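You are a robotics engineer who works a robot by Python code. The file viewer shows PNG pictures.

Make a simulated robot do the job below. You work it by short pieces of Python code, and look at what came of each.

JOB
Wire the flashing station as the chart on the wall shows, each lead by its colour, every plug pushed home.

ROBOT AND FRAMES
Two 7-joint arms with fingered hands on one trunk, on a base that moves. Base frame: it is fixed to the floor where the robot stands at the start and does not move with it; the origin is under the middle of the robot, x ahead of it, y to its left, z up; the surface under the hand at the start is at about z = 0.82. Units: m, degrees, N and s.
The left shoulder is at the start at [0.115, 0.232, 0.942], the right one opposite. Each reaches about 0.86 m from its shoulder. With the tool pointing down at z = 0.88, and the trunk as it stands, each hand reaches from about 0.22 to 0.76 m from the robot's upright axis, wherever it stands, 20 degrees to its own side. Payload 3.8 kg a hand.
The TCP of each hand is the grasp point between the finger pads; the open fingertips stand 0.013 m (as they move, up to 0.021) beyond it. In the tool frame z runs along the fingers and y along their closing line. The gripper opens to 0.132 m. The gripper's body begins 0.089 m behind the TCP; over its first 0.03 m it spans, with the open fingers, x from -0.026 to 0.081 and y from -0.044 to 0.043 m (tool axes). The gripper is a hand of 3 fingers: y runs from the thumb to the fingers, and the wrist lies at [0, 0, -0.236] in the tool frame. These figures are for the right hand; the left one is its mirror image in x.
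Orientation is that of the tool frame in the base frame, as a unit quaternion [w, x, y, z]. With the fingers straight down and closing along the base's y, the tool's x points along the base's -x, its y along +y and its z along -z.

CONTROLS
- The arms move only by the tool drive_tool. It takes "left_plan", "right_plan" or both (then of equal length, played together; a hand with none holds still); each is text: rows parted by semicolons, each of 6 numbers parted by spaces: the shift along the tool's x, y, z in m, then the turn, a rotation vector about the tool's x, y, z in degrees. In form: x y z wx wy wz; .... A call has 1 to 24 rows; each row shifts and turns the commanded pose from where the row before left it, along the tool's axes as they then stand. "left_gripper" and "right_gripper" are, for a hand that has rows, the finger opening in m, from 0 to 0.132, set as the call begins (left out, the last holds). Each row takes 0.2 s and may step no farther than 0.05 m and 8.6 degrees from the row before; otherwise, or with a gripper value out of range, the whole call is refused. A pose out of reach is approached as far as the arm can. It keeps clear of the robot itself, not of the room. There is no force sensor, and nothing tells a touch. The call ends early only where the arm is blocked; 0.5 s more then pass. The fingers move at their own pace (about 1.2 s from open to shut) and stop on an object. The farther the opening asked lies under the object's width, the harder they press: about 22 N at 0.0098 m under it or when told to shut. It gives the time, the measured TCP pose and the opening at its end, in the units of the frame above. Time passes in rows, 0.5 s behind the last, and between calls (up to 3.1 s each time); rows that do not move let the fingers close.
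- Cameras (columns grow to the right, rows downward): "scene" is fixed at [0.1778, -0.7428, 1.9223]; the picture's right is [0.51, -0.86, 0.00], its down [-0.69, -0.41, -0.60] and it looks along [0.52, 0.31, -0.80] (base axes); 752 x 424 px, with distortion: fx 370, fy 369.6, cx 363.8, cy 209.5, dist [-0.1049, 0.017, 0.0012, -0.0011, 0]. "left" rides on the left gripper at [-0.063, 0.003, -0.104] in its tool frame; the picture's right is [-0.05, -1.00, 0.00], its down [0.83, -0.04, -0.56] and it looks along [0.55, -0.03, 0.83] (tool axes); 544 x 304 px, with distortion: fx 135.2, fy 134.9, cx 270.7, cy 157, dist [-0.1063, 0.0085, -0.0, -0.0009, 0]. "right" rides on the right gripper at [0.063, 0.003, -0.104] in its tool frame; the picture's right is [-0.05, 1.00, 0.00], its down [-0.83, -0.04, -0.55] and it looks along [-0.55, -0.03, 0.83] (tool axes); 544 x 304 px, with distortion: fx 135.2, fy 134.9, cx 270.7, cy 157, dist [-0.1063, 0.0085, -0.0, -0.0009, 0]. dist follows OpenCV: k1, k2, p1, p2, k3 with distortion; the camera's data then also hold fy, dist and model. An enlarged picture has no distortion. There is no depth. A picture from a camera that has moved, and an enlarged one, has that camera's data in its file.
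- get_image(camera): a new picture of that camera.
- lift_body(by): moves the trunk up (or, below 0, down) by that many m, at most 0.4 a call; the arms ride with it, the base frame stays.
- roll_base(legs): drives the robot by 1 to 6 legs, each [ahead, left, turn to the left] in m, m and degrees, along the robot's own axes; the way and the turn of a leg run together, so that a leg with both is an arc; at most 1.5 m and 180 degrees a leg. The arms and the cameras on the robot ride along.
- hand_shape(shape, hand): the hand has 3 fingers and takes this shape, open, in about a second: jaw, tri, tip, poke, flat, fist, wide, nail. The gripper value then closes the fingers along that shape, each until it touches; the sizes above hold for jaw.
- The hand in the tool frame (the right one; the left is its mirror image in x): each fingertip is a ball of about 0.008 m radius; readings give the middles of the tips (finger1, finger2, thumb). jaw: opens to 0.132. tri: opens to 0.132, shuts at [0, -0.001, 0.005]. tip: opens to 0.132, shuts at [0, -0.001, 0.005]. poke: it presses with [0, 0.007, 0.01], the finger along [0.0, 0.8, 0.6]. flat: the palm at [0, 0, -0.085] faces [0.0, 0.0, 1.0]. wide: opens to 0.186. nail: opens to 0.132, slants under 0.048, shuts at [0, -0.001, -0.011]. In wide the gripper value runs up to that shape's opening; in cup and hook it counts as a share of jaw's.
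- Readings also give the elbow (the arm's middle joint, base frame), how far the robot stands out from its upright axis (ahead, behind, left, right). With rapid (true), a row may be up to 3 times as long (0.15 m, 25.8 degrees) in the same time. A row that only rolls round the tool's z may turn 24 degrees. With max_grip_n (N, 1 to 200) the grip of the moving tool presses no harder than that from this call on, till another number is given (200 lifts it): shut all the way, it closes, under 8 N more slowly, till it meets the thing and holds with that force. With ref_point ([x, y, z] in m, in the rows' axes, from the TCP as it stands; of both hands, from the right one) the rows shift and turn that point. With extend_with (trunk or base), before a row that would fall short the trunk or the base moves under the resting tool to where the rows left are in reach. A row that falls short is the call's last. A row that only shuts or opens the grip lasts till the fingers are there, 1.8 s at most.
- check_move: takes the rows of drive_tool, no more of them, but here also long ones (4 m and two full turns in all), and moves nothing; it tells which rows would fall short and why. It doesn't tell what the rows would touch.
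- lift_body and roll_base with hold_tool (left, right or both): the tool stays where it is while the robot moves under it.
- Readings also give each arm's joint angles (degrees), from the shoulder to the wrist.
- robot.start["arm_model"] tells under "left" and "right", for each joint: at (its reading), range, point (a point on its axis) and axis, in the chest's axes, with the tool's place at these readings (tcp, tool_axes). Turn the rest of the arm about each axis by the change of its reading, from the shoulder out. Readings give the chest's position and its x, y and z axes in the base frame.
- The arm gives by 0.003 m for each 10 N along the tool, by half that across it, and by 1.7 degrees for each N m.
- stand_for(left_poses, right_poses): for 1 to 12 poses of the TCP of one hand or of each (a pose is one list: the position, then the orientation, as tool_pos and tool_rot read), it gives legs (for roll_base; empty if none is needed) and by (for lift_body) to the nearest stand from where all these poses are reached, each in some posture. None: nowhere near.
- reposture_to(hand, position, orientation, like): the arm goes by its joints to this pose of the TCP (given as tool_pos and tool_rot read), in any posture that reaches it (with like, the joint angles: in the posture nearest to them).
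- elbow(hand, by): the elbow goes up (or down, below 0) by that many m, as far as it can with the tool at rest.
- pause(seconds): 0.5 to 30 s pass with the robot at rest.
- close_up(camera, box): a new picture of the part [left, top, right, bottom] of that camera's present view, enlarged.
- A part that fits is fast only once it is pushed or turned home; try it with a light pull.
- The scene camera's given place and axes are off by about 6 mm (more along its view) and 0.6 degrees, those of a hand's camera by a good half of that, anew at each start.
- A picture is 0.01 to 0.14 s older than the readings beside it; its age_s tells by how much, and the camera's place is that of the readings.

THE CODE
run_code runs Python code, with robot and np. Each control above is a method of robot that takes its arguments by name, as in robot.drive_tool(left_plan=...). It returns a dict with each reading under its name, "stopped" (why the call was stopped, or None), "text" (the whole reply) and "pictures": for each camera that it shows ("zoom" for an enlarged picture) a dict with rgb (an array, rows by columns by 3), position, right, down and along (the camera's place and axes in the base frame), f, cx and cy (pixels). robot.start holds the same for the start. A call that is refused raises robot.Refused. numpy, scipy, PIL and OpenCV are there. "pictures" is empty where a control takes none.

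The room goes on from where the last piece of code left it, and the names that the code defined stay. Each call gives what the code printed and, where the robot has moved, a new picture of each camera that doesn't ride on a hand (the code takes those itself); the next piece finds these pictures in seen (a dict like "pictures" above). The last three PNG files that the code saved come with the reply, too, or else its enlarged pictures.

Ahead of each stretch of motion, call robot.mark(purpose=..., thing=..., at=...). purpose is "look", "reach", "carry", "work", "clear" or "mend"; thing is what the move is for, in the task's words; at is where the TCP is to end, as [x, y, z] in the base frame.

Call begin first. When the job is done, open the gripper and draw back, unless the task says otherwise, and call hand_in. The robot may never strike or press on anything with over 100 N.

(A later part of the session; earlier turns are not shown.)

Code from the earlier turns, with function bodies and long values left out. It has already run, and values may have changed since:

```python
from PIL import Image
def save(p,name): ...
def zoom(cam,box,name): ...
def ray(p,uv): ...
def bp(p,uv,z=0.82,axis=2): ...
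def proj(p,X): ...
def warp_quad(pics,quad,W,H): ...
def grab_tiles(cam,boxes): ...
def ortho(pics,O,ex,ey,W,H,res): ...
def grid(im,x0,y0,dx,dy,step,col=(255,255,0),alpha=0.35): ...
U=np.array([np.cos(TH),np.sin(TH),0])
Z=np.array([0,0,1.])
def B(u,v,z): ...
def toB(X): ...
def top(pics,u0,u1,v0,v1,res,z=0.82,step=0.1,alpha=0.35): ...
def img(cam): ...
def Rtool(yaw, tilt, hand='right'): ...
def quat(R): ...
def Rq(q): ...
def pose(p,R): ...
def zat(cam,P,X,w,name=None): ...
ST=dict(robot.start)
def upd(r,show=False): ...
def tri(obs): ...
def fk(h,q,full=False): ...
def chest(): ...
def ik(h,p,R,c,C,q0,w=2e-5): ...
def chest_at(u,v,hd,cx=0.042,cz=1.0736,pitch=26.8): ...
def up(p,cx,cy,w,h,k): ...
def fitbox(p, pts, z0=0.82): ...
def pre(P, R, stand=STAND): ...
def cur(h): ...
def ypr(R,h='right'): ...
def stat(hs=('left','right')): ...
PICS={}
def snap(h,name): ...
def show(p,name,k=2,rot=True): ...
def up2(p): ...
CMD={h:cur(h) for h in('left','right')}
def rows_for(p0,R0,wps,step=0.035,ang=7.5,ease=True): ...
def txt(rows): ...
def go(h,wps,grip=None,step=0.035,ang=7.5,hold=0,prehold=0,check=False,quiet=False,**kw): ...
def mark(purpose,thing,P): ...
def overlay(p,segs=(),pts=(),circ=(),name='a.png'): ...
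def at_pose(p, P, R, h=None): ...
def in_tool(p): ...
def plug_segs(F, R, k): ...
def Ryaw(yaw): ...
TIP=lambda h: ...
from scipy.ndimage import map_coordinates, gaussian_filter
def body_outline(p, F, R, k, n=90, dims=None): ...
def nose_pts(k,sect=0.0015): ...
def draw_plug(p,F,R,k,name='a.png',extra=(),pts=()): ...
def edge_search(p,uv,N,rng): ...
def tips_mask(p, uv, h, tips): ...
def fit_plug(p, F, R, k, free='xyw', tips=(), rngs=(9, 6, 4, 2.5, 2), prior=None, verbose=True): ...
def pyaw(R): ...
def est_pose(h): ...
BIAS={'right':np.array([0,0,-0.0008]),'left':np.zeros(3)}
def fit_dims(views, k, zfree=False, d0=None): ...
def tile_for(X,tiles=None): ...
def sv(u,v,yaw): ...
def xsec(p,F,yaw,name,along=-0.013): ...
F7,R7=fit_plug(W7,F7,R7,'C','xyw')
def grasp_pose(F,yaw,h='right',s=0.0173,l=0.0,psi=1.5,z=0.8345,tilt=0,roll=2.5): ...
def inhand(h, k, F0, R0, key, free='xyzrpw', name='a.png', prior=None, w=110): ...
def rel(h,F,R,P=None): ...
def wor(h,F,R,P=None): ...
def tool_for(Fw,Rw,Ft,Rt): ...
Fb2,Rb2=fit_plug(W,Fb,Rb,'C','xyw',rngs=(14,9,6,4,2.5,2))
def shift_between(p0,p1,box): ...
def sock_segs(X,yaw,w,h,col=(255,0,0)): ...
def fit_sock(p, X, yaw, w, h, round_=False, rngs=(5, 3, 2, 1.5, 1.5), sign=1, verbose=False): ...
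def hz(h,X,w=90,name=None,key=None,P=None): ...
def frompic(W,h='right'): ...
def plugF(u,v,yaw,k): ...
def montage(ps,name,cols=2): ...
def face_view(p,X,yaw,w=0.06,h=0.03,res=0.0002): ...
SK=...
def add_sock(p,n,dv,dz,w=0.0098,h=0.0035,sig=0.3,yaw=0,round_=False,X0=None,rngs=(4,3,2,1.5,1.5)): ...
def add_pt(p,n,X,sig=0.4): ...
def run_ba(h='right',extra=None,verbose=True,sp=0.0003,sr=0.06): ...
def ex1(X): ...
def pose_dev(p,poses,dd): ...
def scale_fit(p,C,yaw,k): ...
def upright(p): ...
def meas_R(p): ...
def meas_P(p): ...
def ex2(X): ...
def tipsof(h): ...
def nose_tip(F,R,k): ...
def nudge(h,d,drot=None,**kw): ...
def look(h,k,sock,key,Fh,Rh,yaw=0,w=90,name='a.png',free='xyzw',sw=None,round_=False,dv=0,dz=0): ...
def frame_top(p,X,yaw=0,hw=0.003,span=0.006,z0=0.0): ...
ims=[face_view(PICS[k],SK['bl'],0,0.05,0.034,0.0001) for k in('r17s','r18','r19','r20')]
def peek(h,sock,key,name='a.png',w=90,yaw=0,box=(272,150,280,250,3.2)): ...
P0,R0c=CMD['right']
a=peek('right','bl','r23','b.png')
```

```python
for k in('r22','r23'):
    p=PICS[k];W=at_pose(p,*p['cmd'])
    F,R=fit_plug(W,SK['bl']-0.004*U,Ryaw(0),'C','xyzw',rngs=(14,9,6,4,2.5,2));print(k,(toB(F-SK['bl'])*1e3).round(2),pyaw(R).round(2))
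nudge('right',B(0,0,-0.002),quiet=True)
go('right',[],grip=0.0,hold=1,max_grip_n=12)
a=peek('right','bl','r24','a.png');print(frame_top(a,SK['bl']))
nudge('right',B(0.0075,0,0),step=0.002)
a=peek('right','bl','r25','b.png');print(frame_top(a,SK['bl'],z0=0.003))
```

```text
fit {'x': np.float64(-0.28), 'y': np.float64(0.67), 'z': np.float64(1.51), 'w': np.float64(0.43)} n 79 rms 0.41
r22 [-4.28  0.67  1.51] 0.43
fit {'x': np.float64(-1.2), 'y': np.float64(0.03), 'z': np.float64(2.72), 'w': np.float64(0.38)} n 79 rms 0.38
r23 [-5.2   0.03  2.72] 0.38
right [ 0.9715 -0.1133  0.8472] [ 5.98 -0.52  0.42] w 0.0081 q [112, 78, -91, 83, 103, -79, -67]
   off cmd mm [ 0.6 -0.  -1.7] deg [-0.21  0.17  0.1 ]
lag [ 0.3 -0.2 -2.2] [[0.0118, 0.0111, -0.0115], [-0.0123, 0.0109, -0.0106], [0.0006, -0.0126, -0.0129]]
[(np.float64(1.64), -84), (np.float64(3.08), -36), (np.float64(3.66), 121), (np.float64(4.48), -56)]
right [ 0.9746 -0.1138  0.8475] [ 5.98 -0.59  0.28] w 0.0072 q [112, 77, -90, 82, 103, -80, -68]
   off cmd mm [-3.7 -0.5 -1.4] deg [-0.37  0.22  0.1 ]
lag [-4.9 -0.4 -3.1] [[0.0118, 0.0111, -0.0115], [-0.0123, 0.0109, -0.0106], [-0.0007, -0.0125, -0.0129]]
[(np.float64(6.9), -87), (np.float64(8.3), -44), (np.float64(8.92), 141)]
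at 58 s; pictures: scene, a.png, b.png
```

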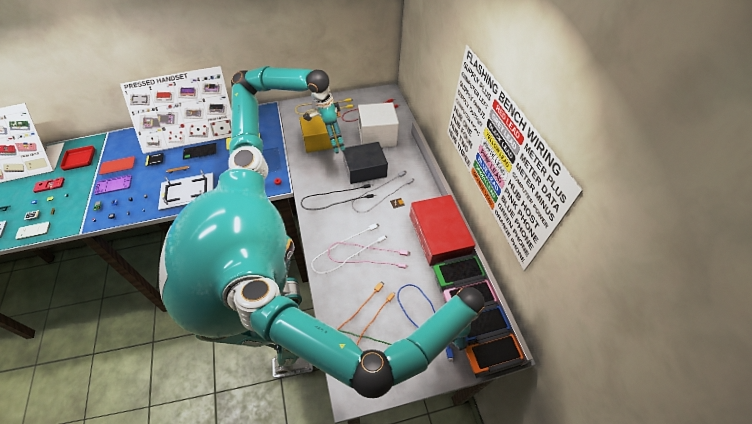

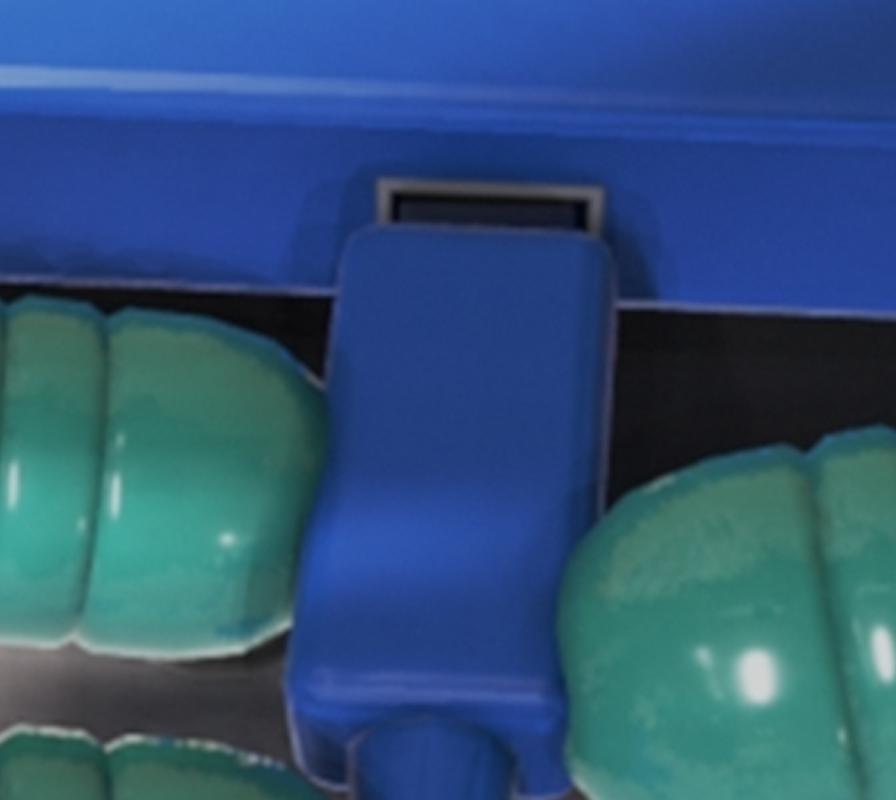

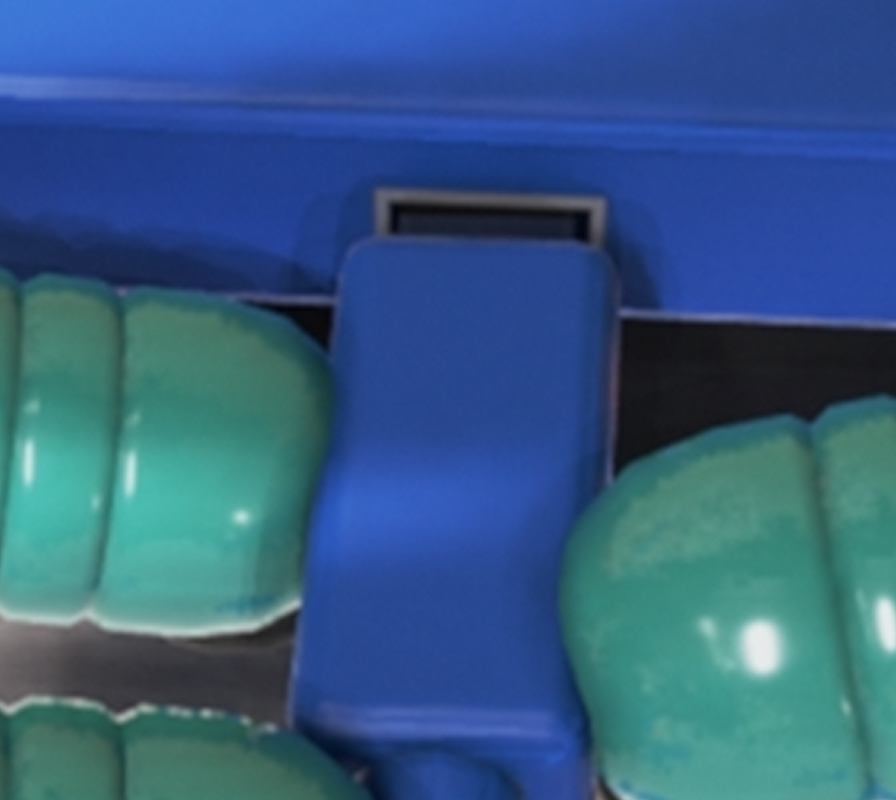

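```python
nudge('right',B(-0.004,0,0),step=0.002)
def long_prof(p,W,F,R,y=0.0043,x0=-0.036,x1=0.008,z=0.004):
    xs=np.arange(x0,x1,0.00002);g=gaussian_filter(np.asarray(p['rgb']).astype(float),(0.5,0.5,0));pr=0
    for yy in np.linspace(y-0.0004,y+0.0004,3):
        q=proj(W,F+xs[:,None]*R[:,0]-yy*R[:,1]+z*R[:,2]);pr=pr+np.stack([map_coordinates(g[...,c],[q[:,1],q[:,0]],order=3) for c in range(3)],1)/3
    return xs*1e3,pr
import matplotlib;matplotlib.use('Agg');import matplotlib.pyplot as plt
fig,ax=plt.subplots(4,1,figsize=(11,9))
for i,(k,F0,yaw) in enumerate([('r7z',F7,-95.6),('r12z',Fb2,-99.2),('r22',SK['bl']-0.004*U,0),('r23',SK['bl']-0.004*U,0)]):
    p=PICS[k];W=at_pose(p,*p['cmd']);F,R=fit_plug(W,F0,Ryaw(yaw),'C','xyzw',rngs=(14,9,6,4,2.5,2));print(k,toB(F).round(4))
    xs,pr=long_prof(p,W,F,R)
    for c,col in enumerate('rgb'):ax[i].plot(xs,pr[:,c],col)
    c_=R.T@(W['position']-F);phi=np.degrees(np.arctan2(-c_[0]-0.026,c_[2]));ax[i].set_title('%s view angle at rear %.1f'%(k,phi));ax[i].grid();ax[i].set_xticks(np.arange(-36,8,2))
plt.tight_layout();plt.savefig('a.png');plt.close()
```

```text
right [ 0.973  -0.1133  0.8479] [ 5.98 -0.41  0.46] w 0.0073 q [112, 77, -90, 82, 103, -79, -68]
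   off cmd mm [-1.4 -0.  -1. ] deg [-0.17  0.07  0.1 ]
Traceback (most recent call last):
  File "code56", line 7, in <module>
    import matplotlib;matplotlib.use('Agg');import matplotlib.pyplot as plt
    ^^^^^^^^^^^^^^^^^
ModuleNotFoundError: No module named 'matplotlib'
at 59 s; pictures: scene
```

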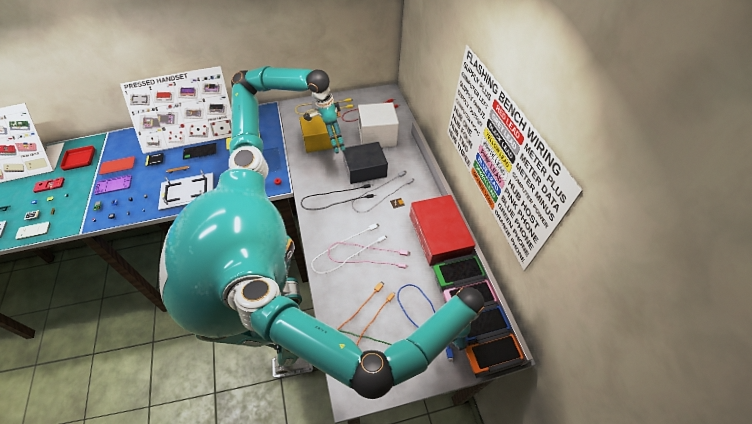

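```python
ims=[]
for i,(k,F0,yaw) in enumerate([('r7z',F7,-95.6),('r12z',Fb2,-99.2),('r22',SK['bl']-0.004*U,0),('r23',SK['bl']-0.004*U,0)]):
    p=PICS[k];W=at_pose(p,*p['cmd']);F,R=fit_plug(W,F0,Ryaw(yaw),'C','xyzw',rngs=(14,9,6,4,2.5,2))
    c_=R.T@(W['position']-F);print(k,toB(F).round(4),'view at rear',np.degrees(np.arctan2(-c_[0]-0.026,c_[2])).round(1),'front',np.degrees(np.arctan2(-c_[0],c_[2])).round(1))
    im=ortho([W],F+0.004*Z+0.007*R[:,0]+0.008*R[:,1],-R[:,1],-R[:,0],290,800,0.000055)
    for mm in range(-7,37): 
        y=int((mm+7)/0.055);im[y:y+1,:(16 if mm%5==0 else 7)]=(255,255,0)
    ims.append(im)
    F2,R2=fit_plug(W,F,R,'C','xyzrpw')
montage(ims,'a.png',4)
X=SK['bl']-0.004*U
b=hz('left',X,60,'b.png')
```

```text
fit {'x': np.float64(0.27), 'y': np.float64(1.02), 'z': np.float64(0.01), 'w': np.float64(-0.2)} n 79 rms 0.2
r7z [ 0.9036 -0.1701  0.8245] view at rear 26.4 front 35.5
fit {'x': np.float64(0.01), 'y': np.float64(0.01), 'z': np.float64(-0.03), 'r': np.float64(0.23), 'p': np.float64(0.19), 'w': np.float64(0.02)} n 79 rms 0.21
fit {'x': np.float64(0.23), 'y': np.float64(0.87), 'z': np.float64(0.52), 'w': np.float64(-0.06)} n 79 rms 0.17
r12z [ 0.9057 -0.1702  0.825 ] view at rear 23.3 front 32.8
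fit {'x': np.float64(0.3), 'y': np.float64(0.06), 'z': np.float64(-0.34), 'r': np.float64(2.27), 'p': np.float64(-1.4), 'w': np.float64(0.19)} n 80 rms 0.14
fit {'x': np.float64(-0.28), 'y': np.float64(0.67), 'z': np.float64(1.51), 'w': np.float64(0.43)} n 79 rms 0.41
r22 [ 0.9923 -0.113   0.8607] view at rear 29.1 front 40.0
fit {'x': np.float64(0.23), 'y': np.float64(-0.07), 'z': np.float64(-0.1), 'r': np.float64(-1.37), 'p': np.float64(-1.36), 'w': np.float64(-0.15)} n 79 rms 0.37
fit {'x': np.float64(-1.2), 'y': np.float64(0.03), 'z': np.float64(2.72), 'w': np.float64(0.38)} n 79 rms 0.38
r23 [ 0.9914 -0.1136  0.8619] view at rear 31.5 front 41.9
fit {'x': np.float64(0.1), 'y': np.float64(-0.05), 'z': np.float64(0.07), 'r': np.float64(-1.32), 'p': np.float64(-1.91), 'w': np.float64(-0.11)} n 80 rms 0.43
at 59 s; pictures: a.png, b.png
```

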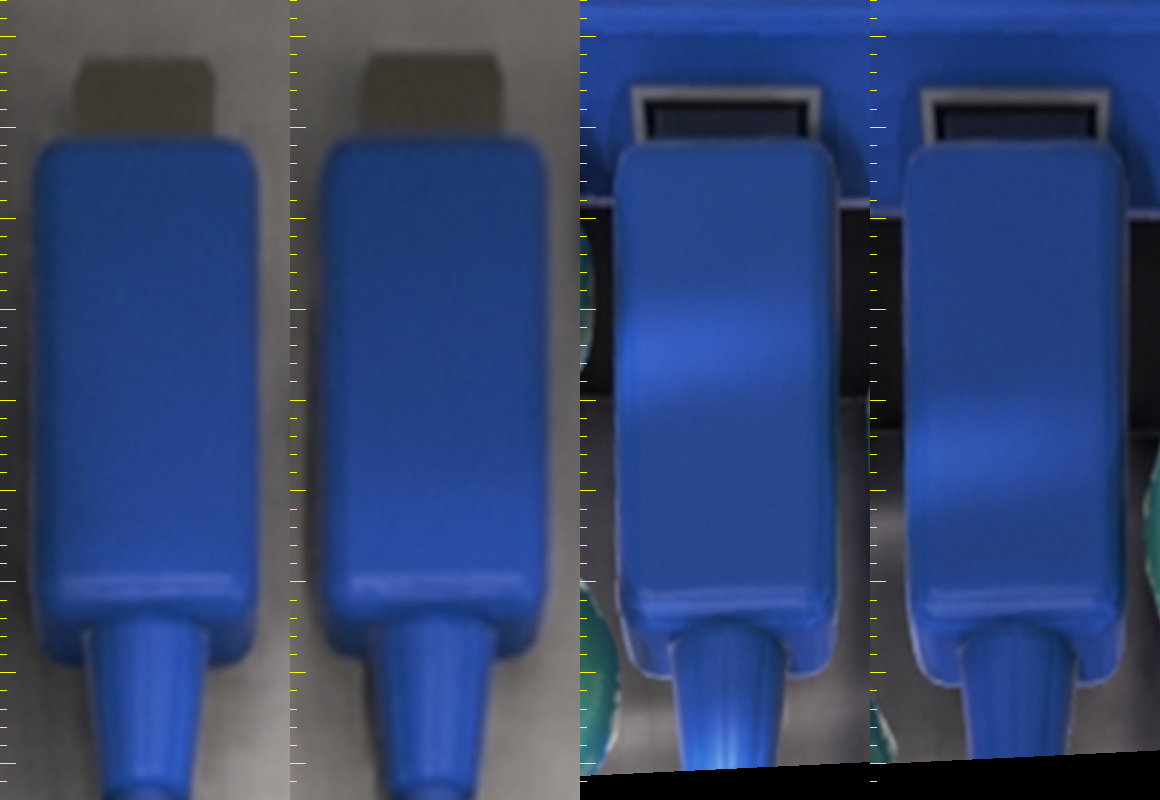

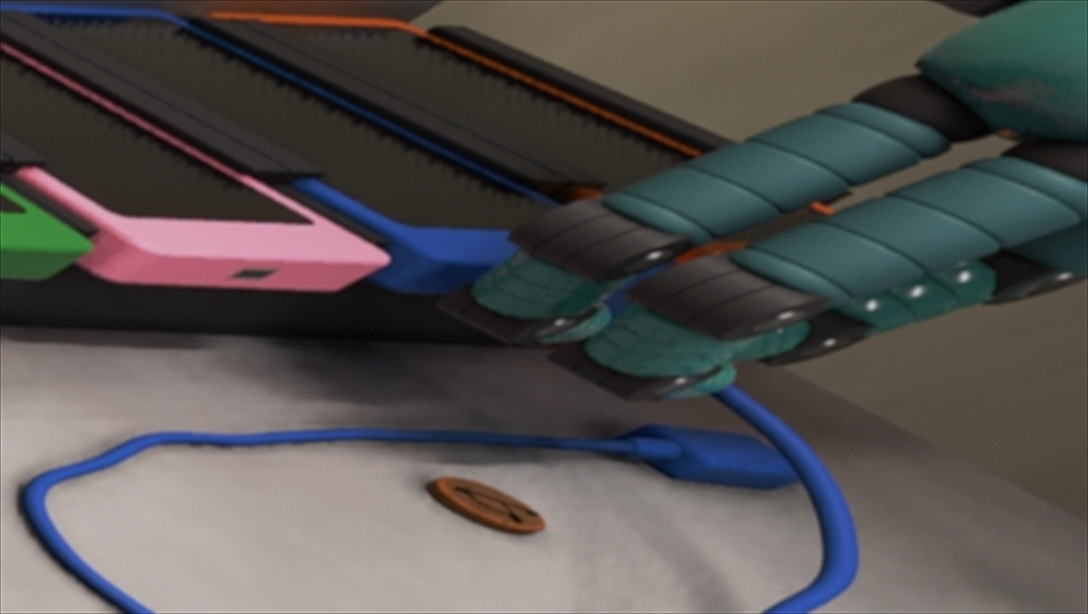

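```python
def gapview(h,sock,key,yaw=0):
    a=peek(h,sock,key,None,yaw=yaw);print(key,frame_top(a,SK[sock],yaw,z0=0.003,span=0.009));return np.asarray(up(a,272,140,170,240,2.2)['rgb'])
ims=[gapview('right','bl','r26')]
go('right',[(CMD['right'][0]+B(0.0025,0,0),CMD['right'][1])],prehold=1,max_grip_n=20,quiet=True)
ims.append(gapview('right','bl','r27'))
nudge('right',B(0.0005,0,0.0018),quiet=True)
ims.append(gapview('right','bl','r28'))
montage(ims,'a.png',3)
```

```text
lag [-0.4  0.5 -0.7] [[0.0116, 0.0108, -0.0123], [-0.0123, 0.0109, -0.0106], [-0.0007, -0.0125, -0.0129]]
r26 [(np.float64(2.26), -86), (np.float64(3.6), -36), (np.float64(4.2), 127), (np.float64(5.0), -61), (np.float64(8.22), 40), (np.float64(9.04), 28), (np.float64(9.66), -30)]
lag [-2.1 -0.3 -1.2] [[0.0121, 0.0104, -0.0121], [-0.0123, 0.0109, -0.0106], [-0.0007, -0.0125, -0.0129]]
r27 [(np.float64(5.04), -85), (np.float64(6.26), -31), (np.float64(6.84), 126), (np.float64(7.62), -60), (np.float64(10.76), 44)]
lag [-3.6 -0.9 -1.7] [[0.0121, 0.0104, -0.0121], [-0.0123, 0.0109, -0.0106], [-0.0007, -0.0125, -0.0129]]
r28 [(np.float64(6.56), -89), (np.float64(7.54), -34), (np.float64(8.12), 132), (np.float64(8.88), -72)]
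at 60 s; pictures: scene, a.png
```

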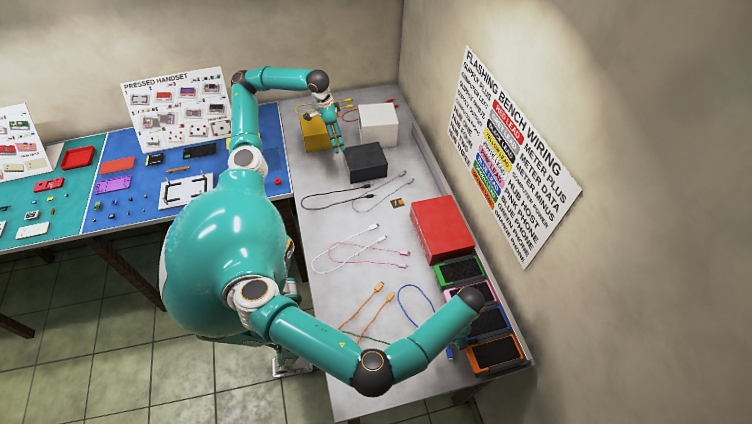

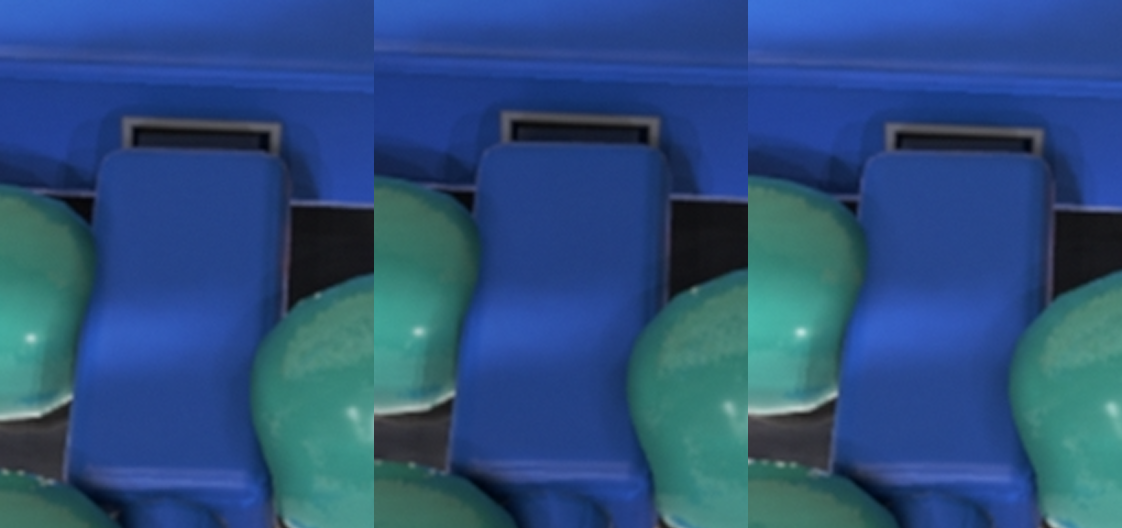

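```python
nudge('right',B(0.002,0,0),quiet=True)
ims=[gapview('right','bl','r29')]
P0,R0c=CMD['right']
go('right',[(P0+B(0,-0.0012,0),R0c),(P0+B(0,0.0012,0),R0c),(P0,R0c)],quiet=True)
ims.append(gapview('right','bl','r30'))
montage([np.asarray(up(PICS['r28'],272,140,170,240,2.2)['rgb'])]+ims,'a.png',3)
```

```text
lag [-3.9 -1.6 -1.8] [[0.0121, 0.0104, -0.0121], [-0.0123, 0.0109, -0.0106], [-0.0007, -0.0125, -0.0129]]
r29 [(np.float64(8.52), -43), (np.float64(9.06), 30), (np.float64(9.56), -32)]
lag [-3.5 -1.4 -2.1] [[0.0121, 0.0104, -0.0121], [-0.0123, 0.0109, -0.0106], [-0.0007, -0.0125, -0.0129]]
r30 [(np.float64(9.26), -30)]
at 62 s; pictures: scene, a.png
```

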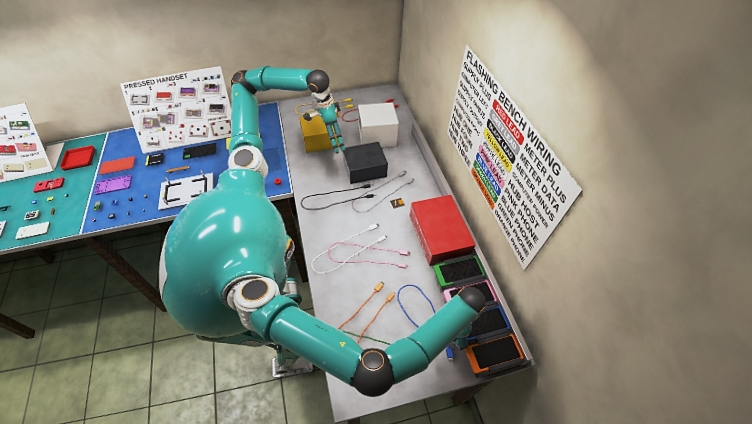

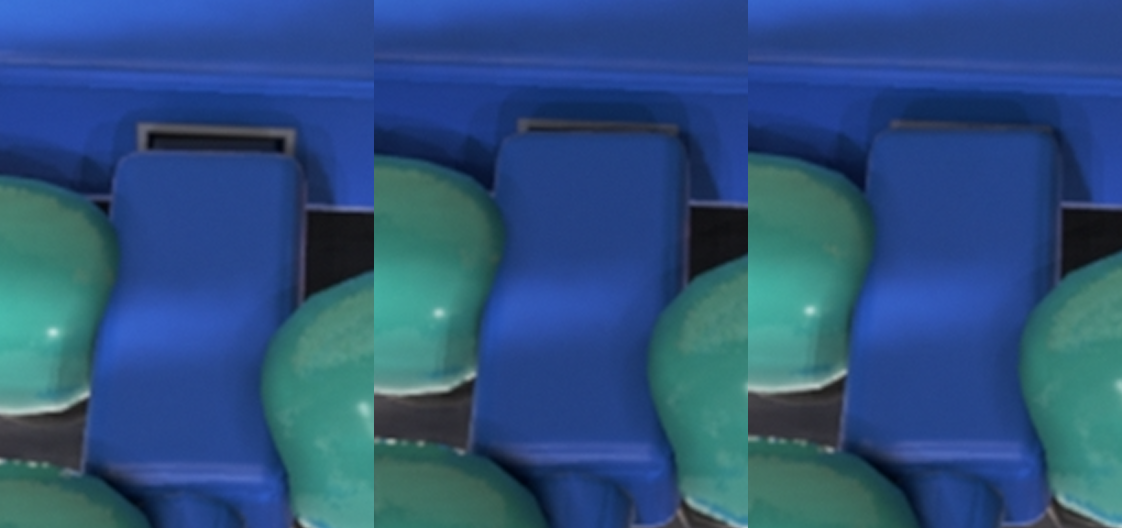

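```python
nudge('right',B(0.0015,0,0),quiet=True)
ims=[gapview('right','bl','r31')]
nudge('right',B(0.0013,0,0),quiet=True)
ims.append(gapview('right','bl','r32'))
montage([np.asarray(up(PICS['r30'],272,140,170,240,2.2)['rgb'])]+ims,'a.png',3)
montage([face_view(PICS[k],SK['bl']+0.006*Z,0,0.036,0.034,0.0001) for k in('r30','r31','r32')],'b.png',3)
```

```text
lag [-2.9 -1.5 -2.8] [[0.0121, 0.0104, -0.0121], [-0.0123, 0.0109, -0.0106], [-0.0007, -0.0125, -0.0129]]
r31 [(np.float64(10.22), -35)]
lag [-4.  -1.8 -2.4] [[0.0121, 0.0104, -0.0121], [-0.0123, 0.0109, -0.0106], [-0.0007, -0.0125, -0.0129]]
r32 [(np.float64(10.74), -30)]
at 62 s; pictures: scene, a.png, b.png
```

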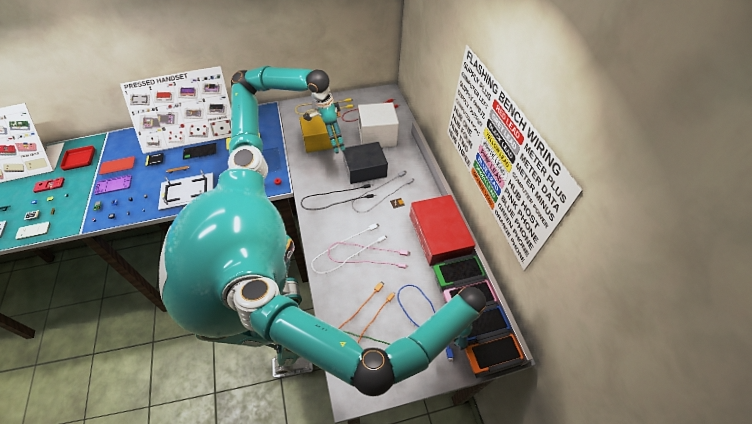

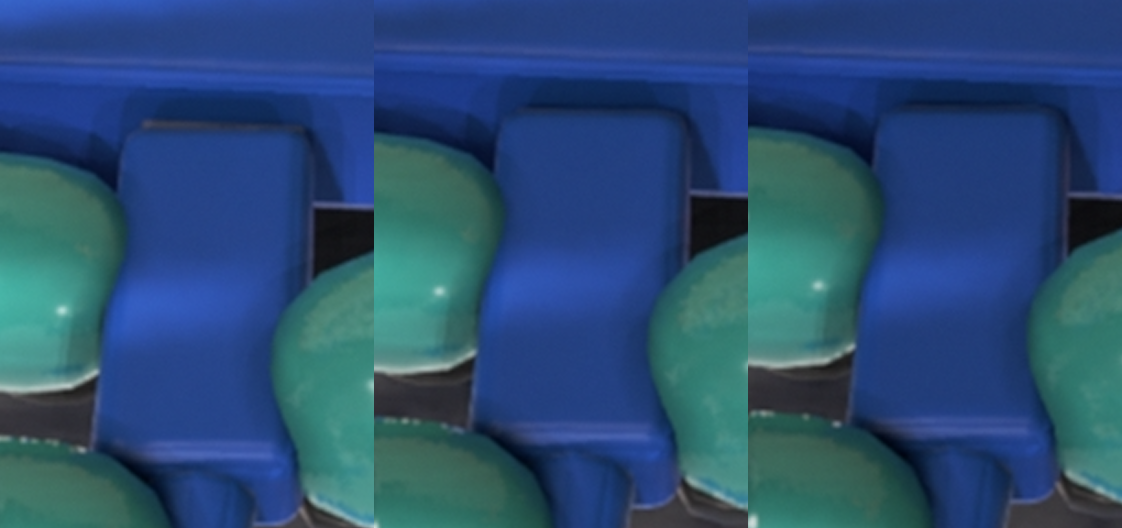

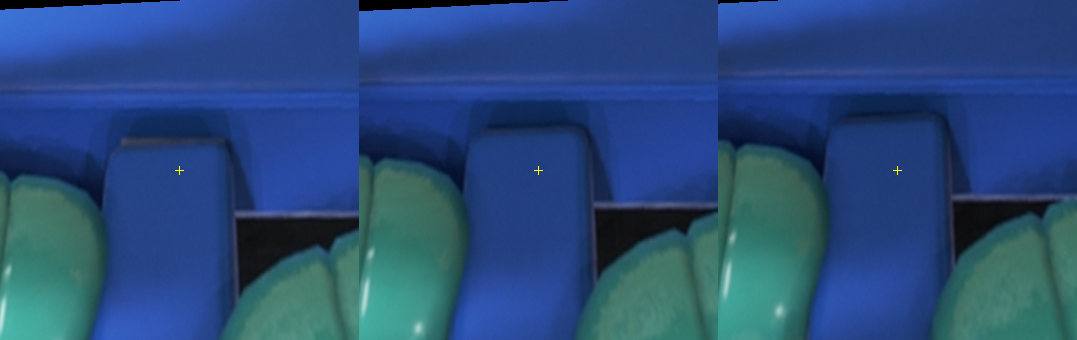

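```python
nudge('right',B(0.0012,-0.001,-0.0005),quiet=True)
ims=[gapview('right','bl','r33')]
nudge('right',B(0.001,0,0),quiet=True)
ims.append(gapview('right','bl','r34'))
montage([face_view(PICS[k],SK['bl']+0.006*Z,0,0.036,0.034,0.0001) for k in('r32','r33','r34')],'b.png',3)
montage(ims,'a.png',3)
```

```text
lag [-5.6  0.5 -2.3] [[0.0121, 0.0104, -0.0121], [-0.0115, 0.0118, -0.0113], [-0.0007, -0.0125, -0.0129]]
r33 [(np.float64(11.38), -27)]
lag [-6.3  0.5 -2.6] [[0.0121, 0.0104, -0.0121], [-0.0115, 0.0118, -0.0113], [-0.0007, -0.0125, -0.0129]]
r34 []
at 63 s; pictures: scene, b.png, a.png
```

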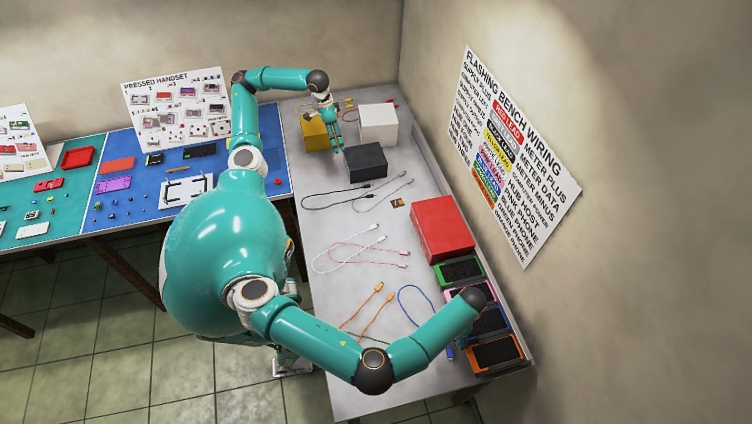

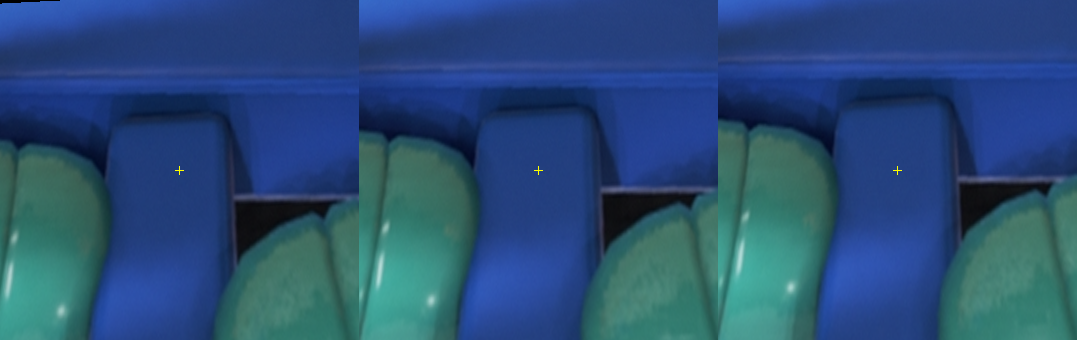

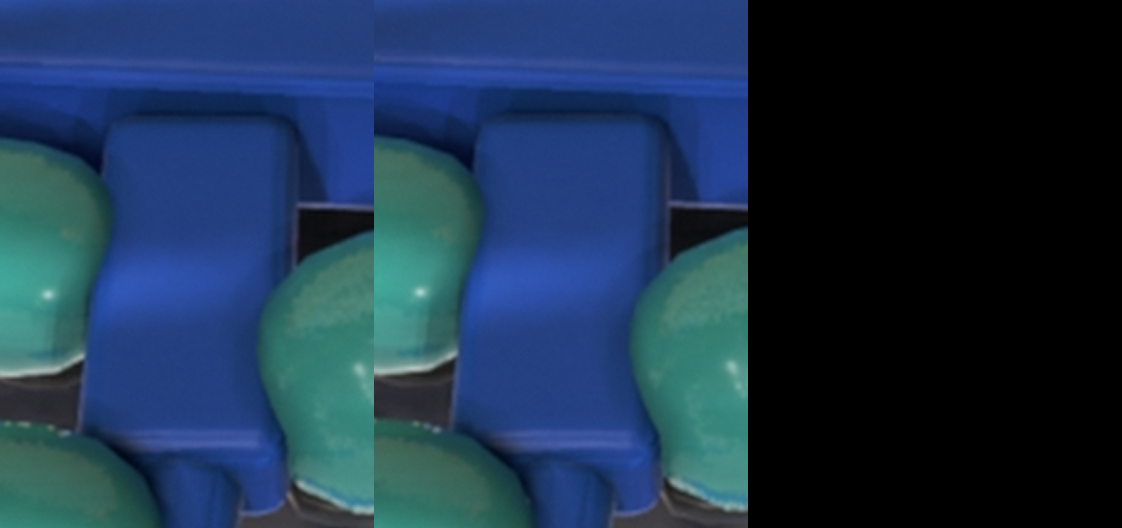

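```python
nudge('right',B(-0.0068,0,-0.0008),step=0.0035,max_grip_n=8,quiet=True)
a=peek('right','bl','r35',None)
mark('clear','blue lead',CMD['right'][0]+0.03*Z)
go('right',[],grip=0.024,hold=1,quiet=True)
a=peek('right','bl','r36',None)
montage([face_view(PICS[k],SK['bl']+0.0*Z,0,0.036,0.044,0.0001) for k in('r34','r35','r36')],'b.png',3)
save(up(a,272,150,280,250,3.2),'a.png')
W=at_pose(a,*a['cmd']);F,R=fit_plug(W,SK['bl']-0.001*U,Ryaw(0),'C','xyzw',rngs=(14,9,6,4,2.5,2));print((toB(F-SK['bl'])*1e3).round(2),pyaw(R).round(2))
F,R=fit_plug(W,F,R,'C','xyzrpw')
```

```text
lag [-0.7  0.1 -0.7] [[0.0119, 0.01, -0.0108], [-0.0115, 0.0118, -0.0113], [0.0003, -0.0128, -0.0117]]
lag [ 0.6  0.7 -1.6] [[0.0123, 0.0203, -0.0107], [-0.0113, 0.0204, -0.0112], [-0.0002, -0.0212, -0.0121]]
fit {'x': np.float64(-0.26), 'y': np.float64(0.07), 'z': np.float64(1.85), 'w': np.float64(-0.49)} n 79 rms 0.7
[-1.26  0.07  1.85] -0.49
fit {'x': np.float64(0.14), 'y': np.float64(-0.04), 'z': np.float64(-0.61), 'r': np.float64(-4.63), 'p': np.float64(3.25), 'w': np.float64(0.25)} n 79 rms 0.34
at 65 s; pictures: scene, b.png, a.png
```

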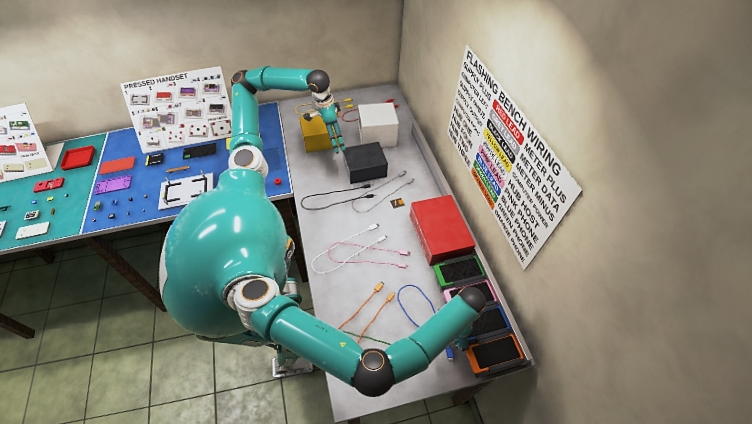

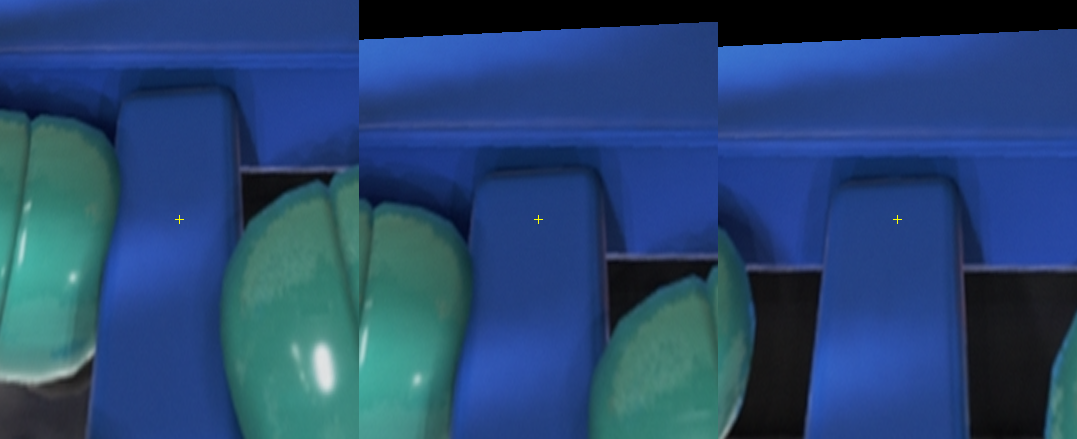

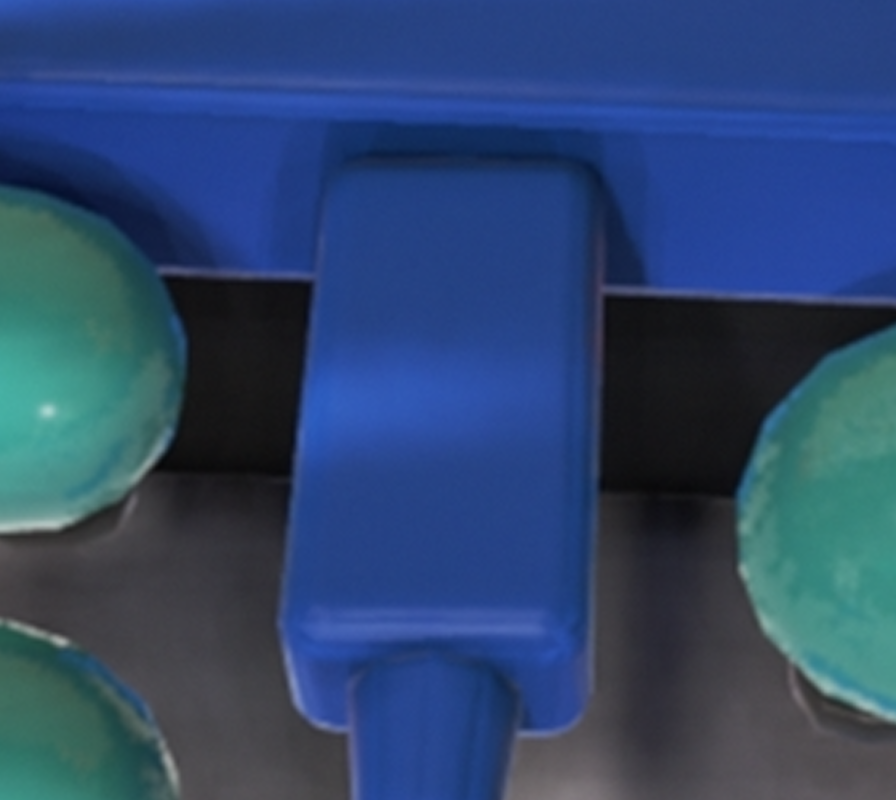

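```python
P0,R0c=CMD['right']
mark('clear','blue lead',B(0.955,0.03,0.90))
go('right',[(P0+B(-0.004,0,0.03),R0c),(B(0.955,0.03,0.90),Rtool(0,0))],step=0.03)
def wide(h,key=None):
    p=img(h);p['hand']=h;q=upright(p);q['cmd']=(est_pose(h)[0],meas_R(q));q['clock']=ST['clock']
    if key:PICS[key]=q
    return q
def placed(p): return p if p.get('hand','scene')=='scene' else at_pose(p,*p['cmd'])
_hz2=hz
def hz(h,X,w=90,name=None,key=None,P=None):
    p=_hz2(h,X,w,name,key,P)
    if h!='scene':p['cmd0']=p['cmd'];p['cmd']=(p['cmd'][0],meas_R(p))
    return p
def handtop(h,u0,u1,v0,v1,res=0.0004,z=0.8225,name='a.png',n=(2,3),w=170,step=0.05):
    wd=wide(h);ps=[placed(wd)];raw=img(h)
    for u in np.linspace(u0,u1,2*n[0]+1)[1::2]:
        for v in np.linspace(v0,v1,2*n[1]+1)[1::2]:
            X=B(u,v,z);D=X-raw['position']
            if D@raw['along']<0.25*np.linalg.norm(D):continue
            ps.append(placed(hz(h,X,w,P=raw)))
    im=top(ps,u0,u1,v0,v1,res,z,step,0.25);Image.fromarray(im).save(name);return ps
ps=handtop('right',0.78,1.03,-0.2,0.26)
S5=img('scene');zat('scene',S5,B(0.97,-0.12,0.84),70,'b.png');None
```

```text
right [0.9544 0.0302 0.8982] [-0.15  0.04 -0.11] w 0.0229 q [123, 67, -90, 92, 105, -83, -40]
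   off cmd mm [-0.6  0.2 -1.8] deg [-0.11 -0.04 -0.15]
at 67 s; pictures: scene, a.png, b.png
```

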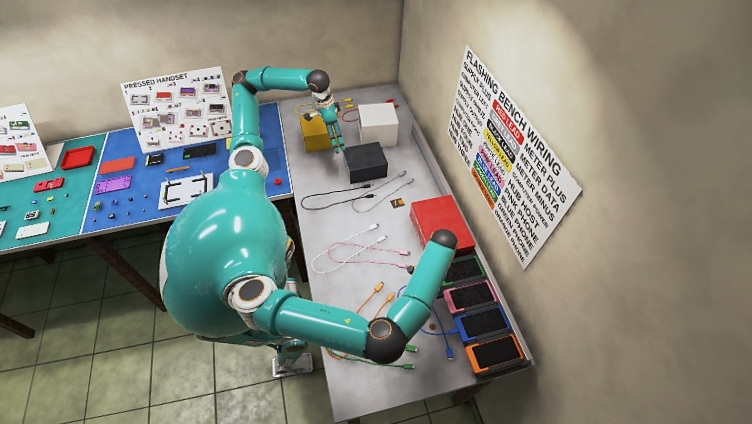

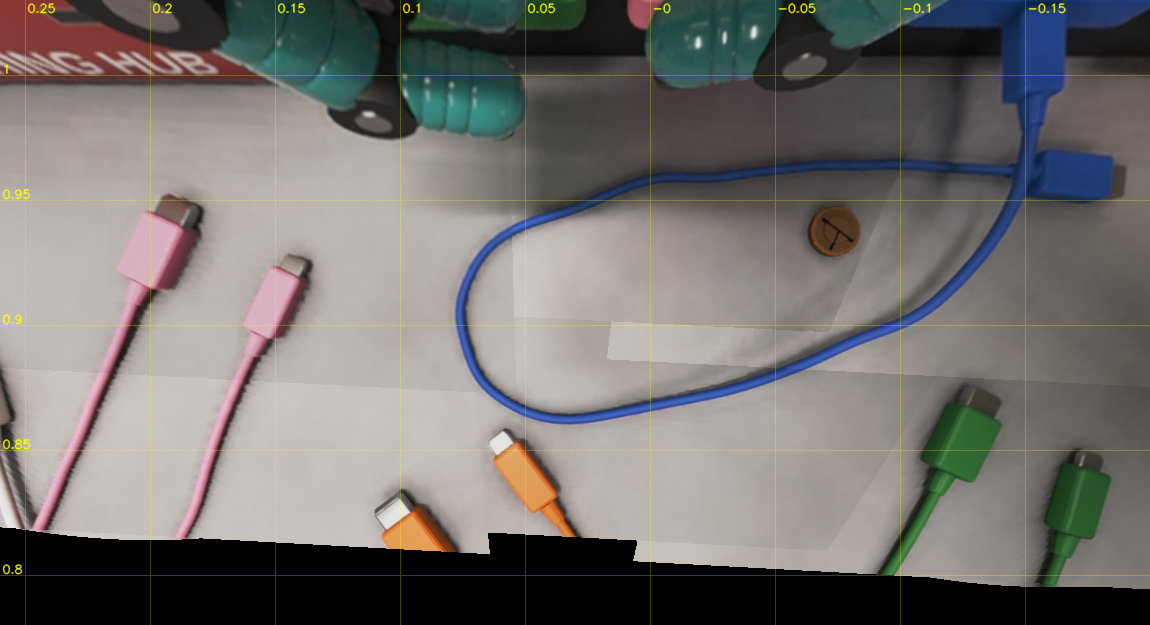

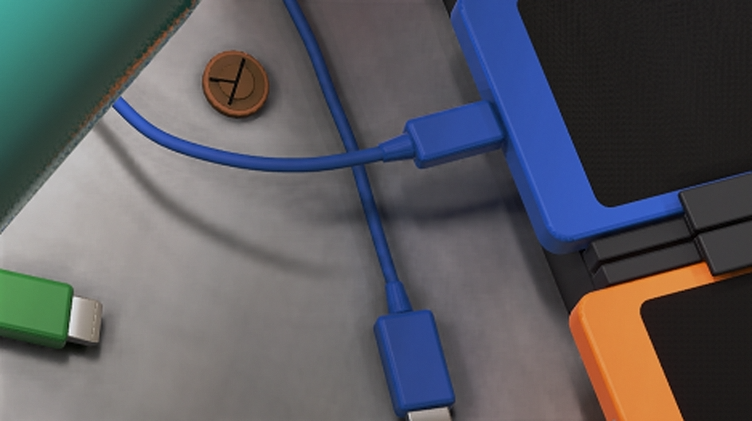

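```python
def tiny(): Image.new('RGB',(8,8)).save('a.png')
raw=img('left')
Lq={}
for n,X,w in [('comp',(0.822,0.612,0.859),100),('sup',(0.92,0.78,0.857),80),('grey',(1.045,0.525,0.825),70),('black',(0.88,0.49,0.825),80),('white',(0.865,0.3,0.825),80),('hub',(0.9966,0.25,0.859),70),('yel',(0.93,1.05,0.825),60),('red',(1.0,0.98,0.825),90),('pink',(0.92,0.17,0.825),70)]:
    Lq[n]=hz('left',B(*X),w,P=raw)
d=[meas_P(Lq['comp']),ST['left_tool_pos'],CMD['left'][0]];print([toB(np.array(x)).round(4) for x in d])
montage([Lq[n] for n in('grey','black','hub','yel','red','white')],'a.png')
Lw1=wide('left')
ps=handtop('left',0.6,1.18,0.35,1.17,res=0.0007,name='b.png',n=(3,4),w=150)
```

```text
[array([0.7882, 0.6163, 1.0195]), array([0.7882, 0.6175, 1.0202]), array([0.7865, 0.6173, 1.0224])]
at 67 s; pictures: a.png, b.png
```

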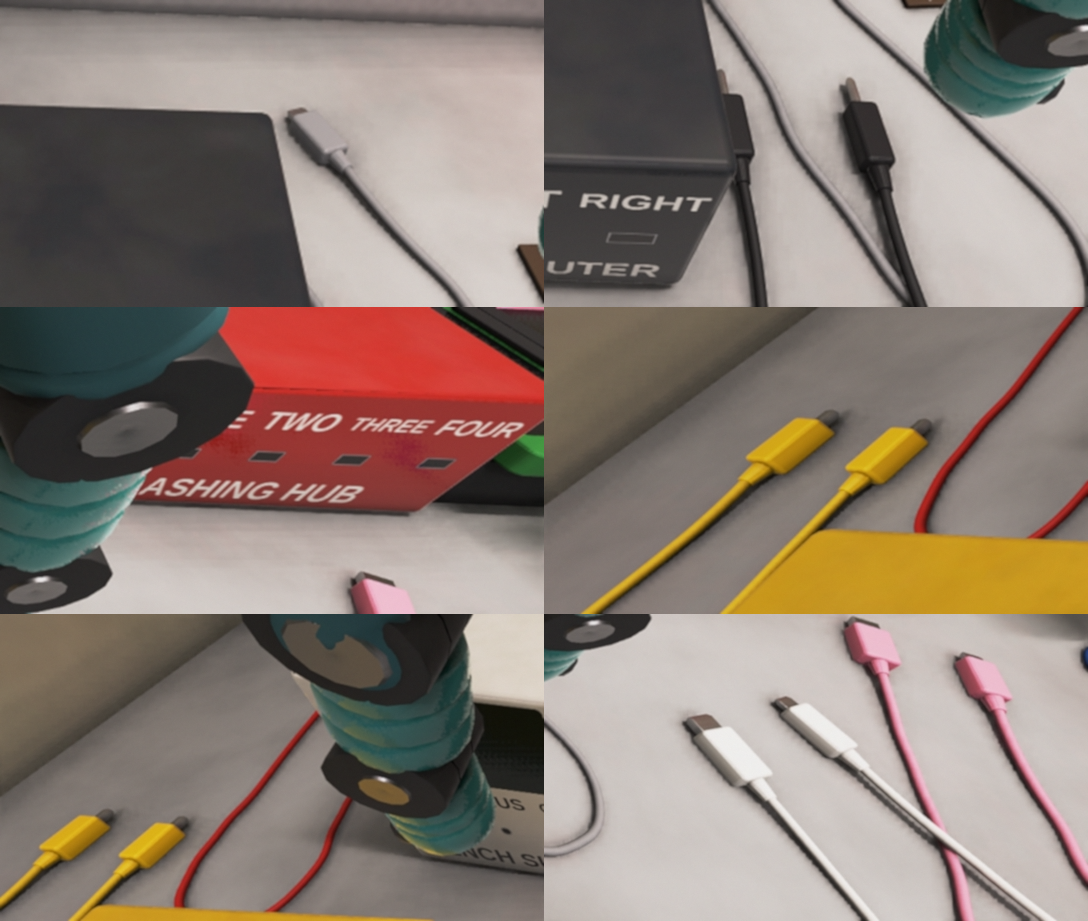

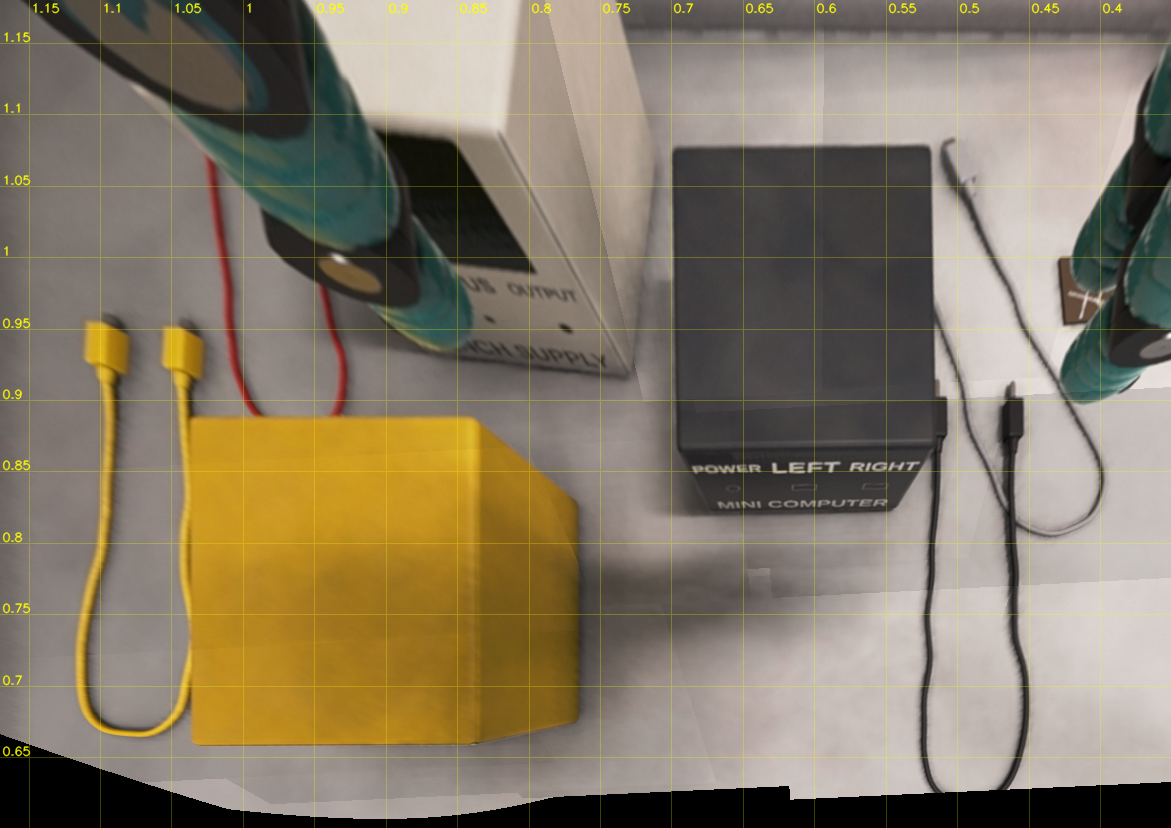

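```python
go('left',[(B(0.785,0.517,0.86),Rtool(0,0,'left')),(B(0.785,0.517,0.818),Rtool(0,0,'left')),(B(0.70,0.512,0.825),Rtool(0,0,'left'))],check=True)
c,C=chest()
for P in[(0.785,0.517,0.818),(0.70,0.512,0.825),(0.63,0.83,0.85),(0.9,0.79,0.85),(1.045,0.5,0.818)]:
    q,e=ik('left',B(*P),Rtool(0,0,'left'),c,C,np.array(ST['left_joint angles']));print(P,q.round(0),round(e,4))
tiny()
```

```text
11 every row is in reach
left fingertips at the last pose, as now bent (base frame): [[0.795, -0.185, 0.818], [0.812, -0.202, 0.818], [0.91, -0.089, 0.819]]
(0.785, 0.517, 0.818) [101.  94. -81. 132.  91. -74. -27.] 0.0
(0.7, 0.512, 0.825) [  40.   67.   -3.  144.   86. -115.  -22.] 0.0107
(0.63, 0.83, 0.85) [ 113.  145. -106.  114.  100.  -74.  -99.] 0.0
(0.9, 0.79, 0.85) [ 98.  98. -83.  77. 105. -79. -89.] 0.0
(1.045, 0.5, 0.818) [108.  57. -82.  62.  97. -82. -61.] 0.0
at 67 s; pictures: scene, a.png
```

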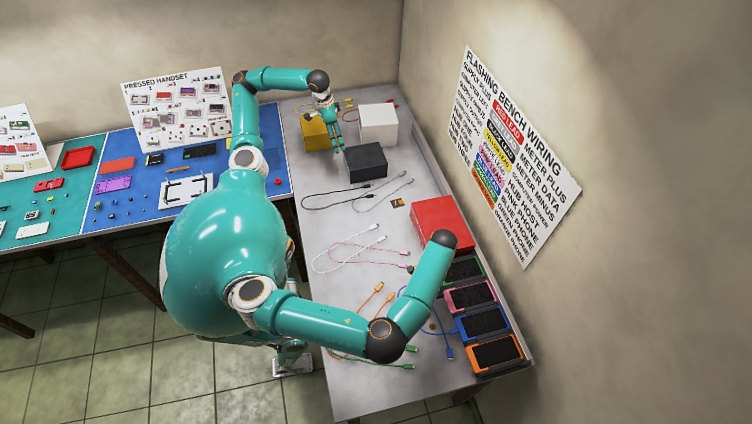

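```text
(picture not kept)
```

```python
BIAS['left']=B(0.001,-0.0003,-0.0015)
for p in Lq.values(): p['cmd']=(est_pose('left')[0],p['cmd'][1])
mark('reach','black lead',B(0.785,0.517,0.818))
r=upd(robot.hand_shape(shape='nail',hand='left'))
go('left',[(B(0.78,0.53,0.93),Rtool(0,3,'left')),(B(0.783,0.517,0.862),Rtool(0,0,'left'))],grip=0.018,step=0.02,max_grip_n=20)
print(ST['left_fingertips'])
raw=img('left');Lq2={}
for n,X,w in [('comp',(0.822,0.612,0.859),130),('black',(0.88,0.49,0.825),100),('white',(0.865,0.3,0.825),80),('hub',(0.9966,0.25,0.859),70),('tips',(0.783,0.517,0.865),160),('pink',(0.92,0.17,0.825),70)]:
    Lq2[n]=hz('left',B(*X),w,P=raw)
wd=wide('left');show(wd,'b.png',rot=False)
T=in_tool(up2(Lq2['tips']));overlay(T,circ=[(t,0.008,(255,255,0)) for t in tipsof('left')])
```

```text
left [0.7848 0.5164 0.8596] [-0.04  0.15 -0.06] w 0.0184 q [104, 96, -76, 133, 97, -80, -28]
   off cmd mm [ 1.8 -0.6 -2.4] deg [-0.06 -0.15 -0.04]
[[-0.0125, 0.016, -0.0109], [0.0122, 0.0158, -0.0111], [-0.0005, -0.0193, -0.0117]]
at 70 s; pictures: scene, b.png, a.png
```

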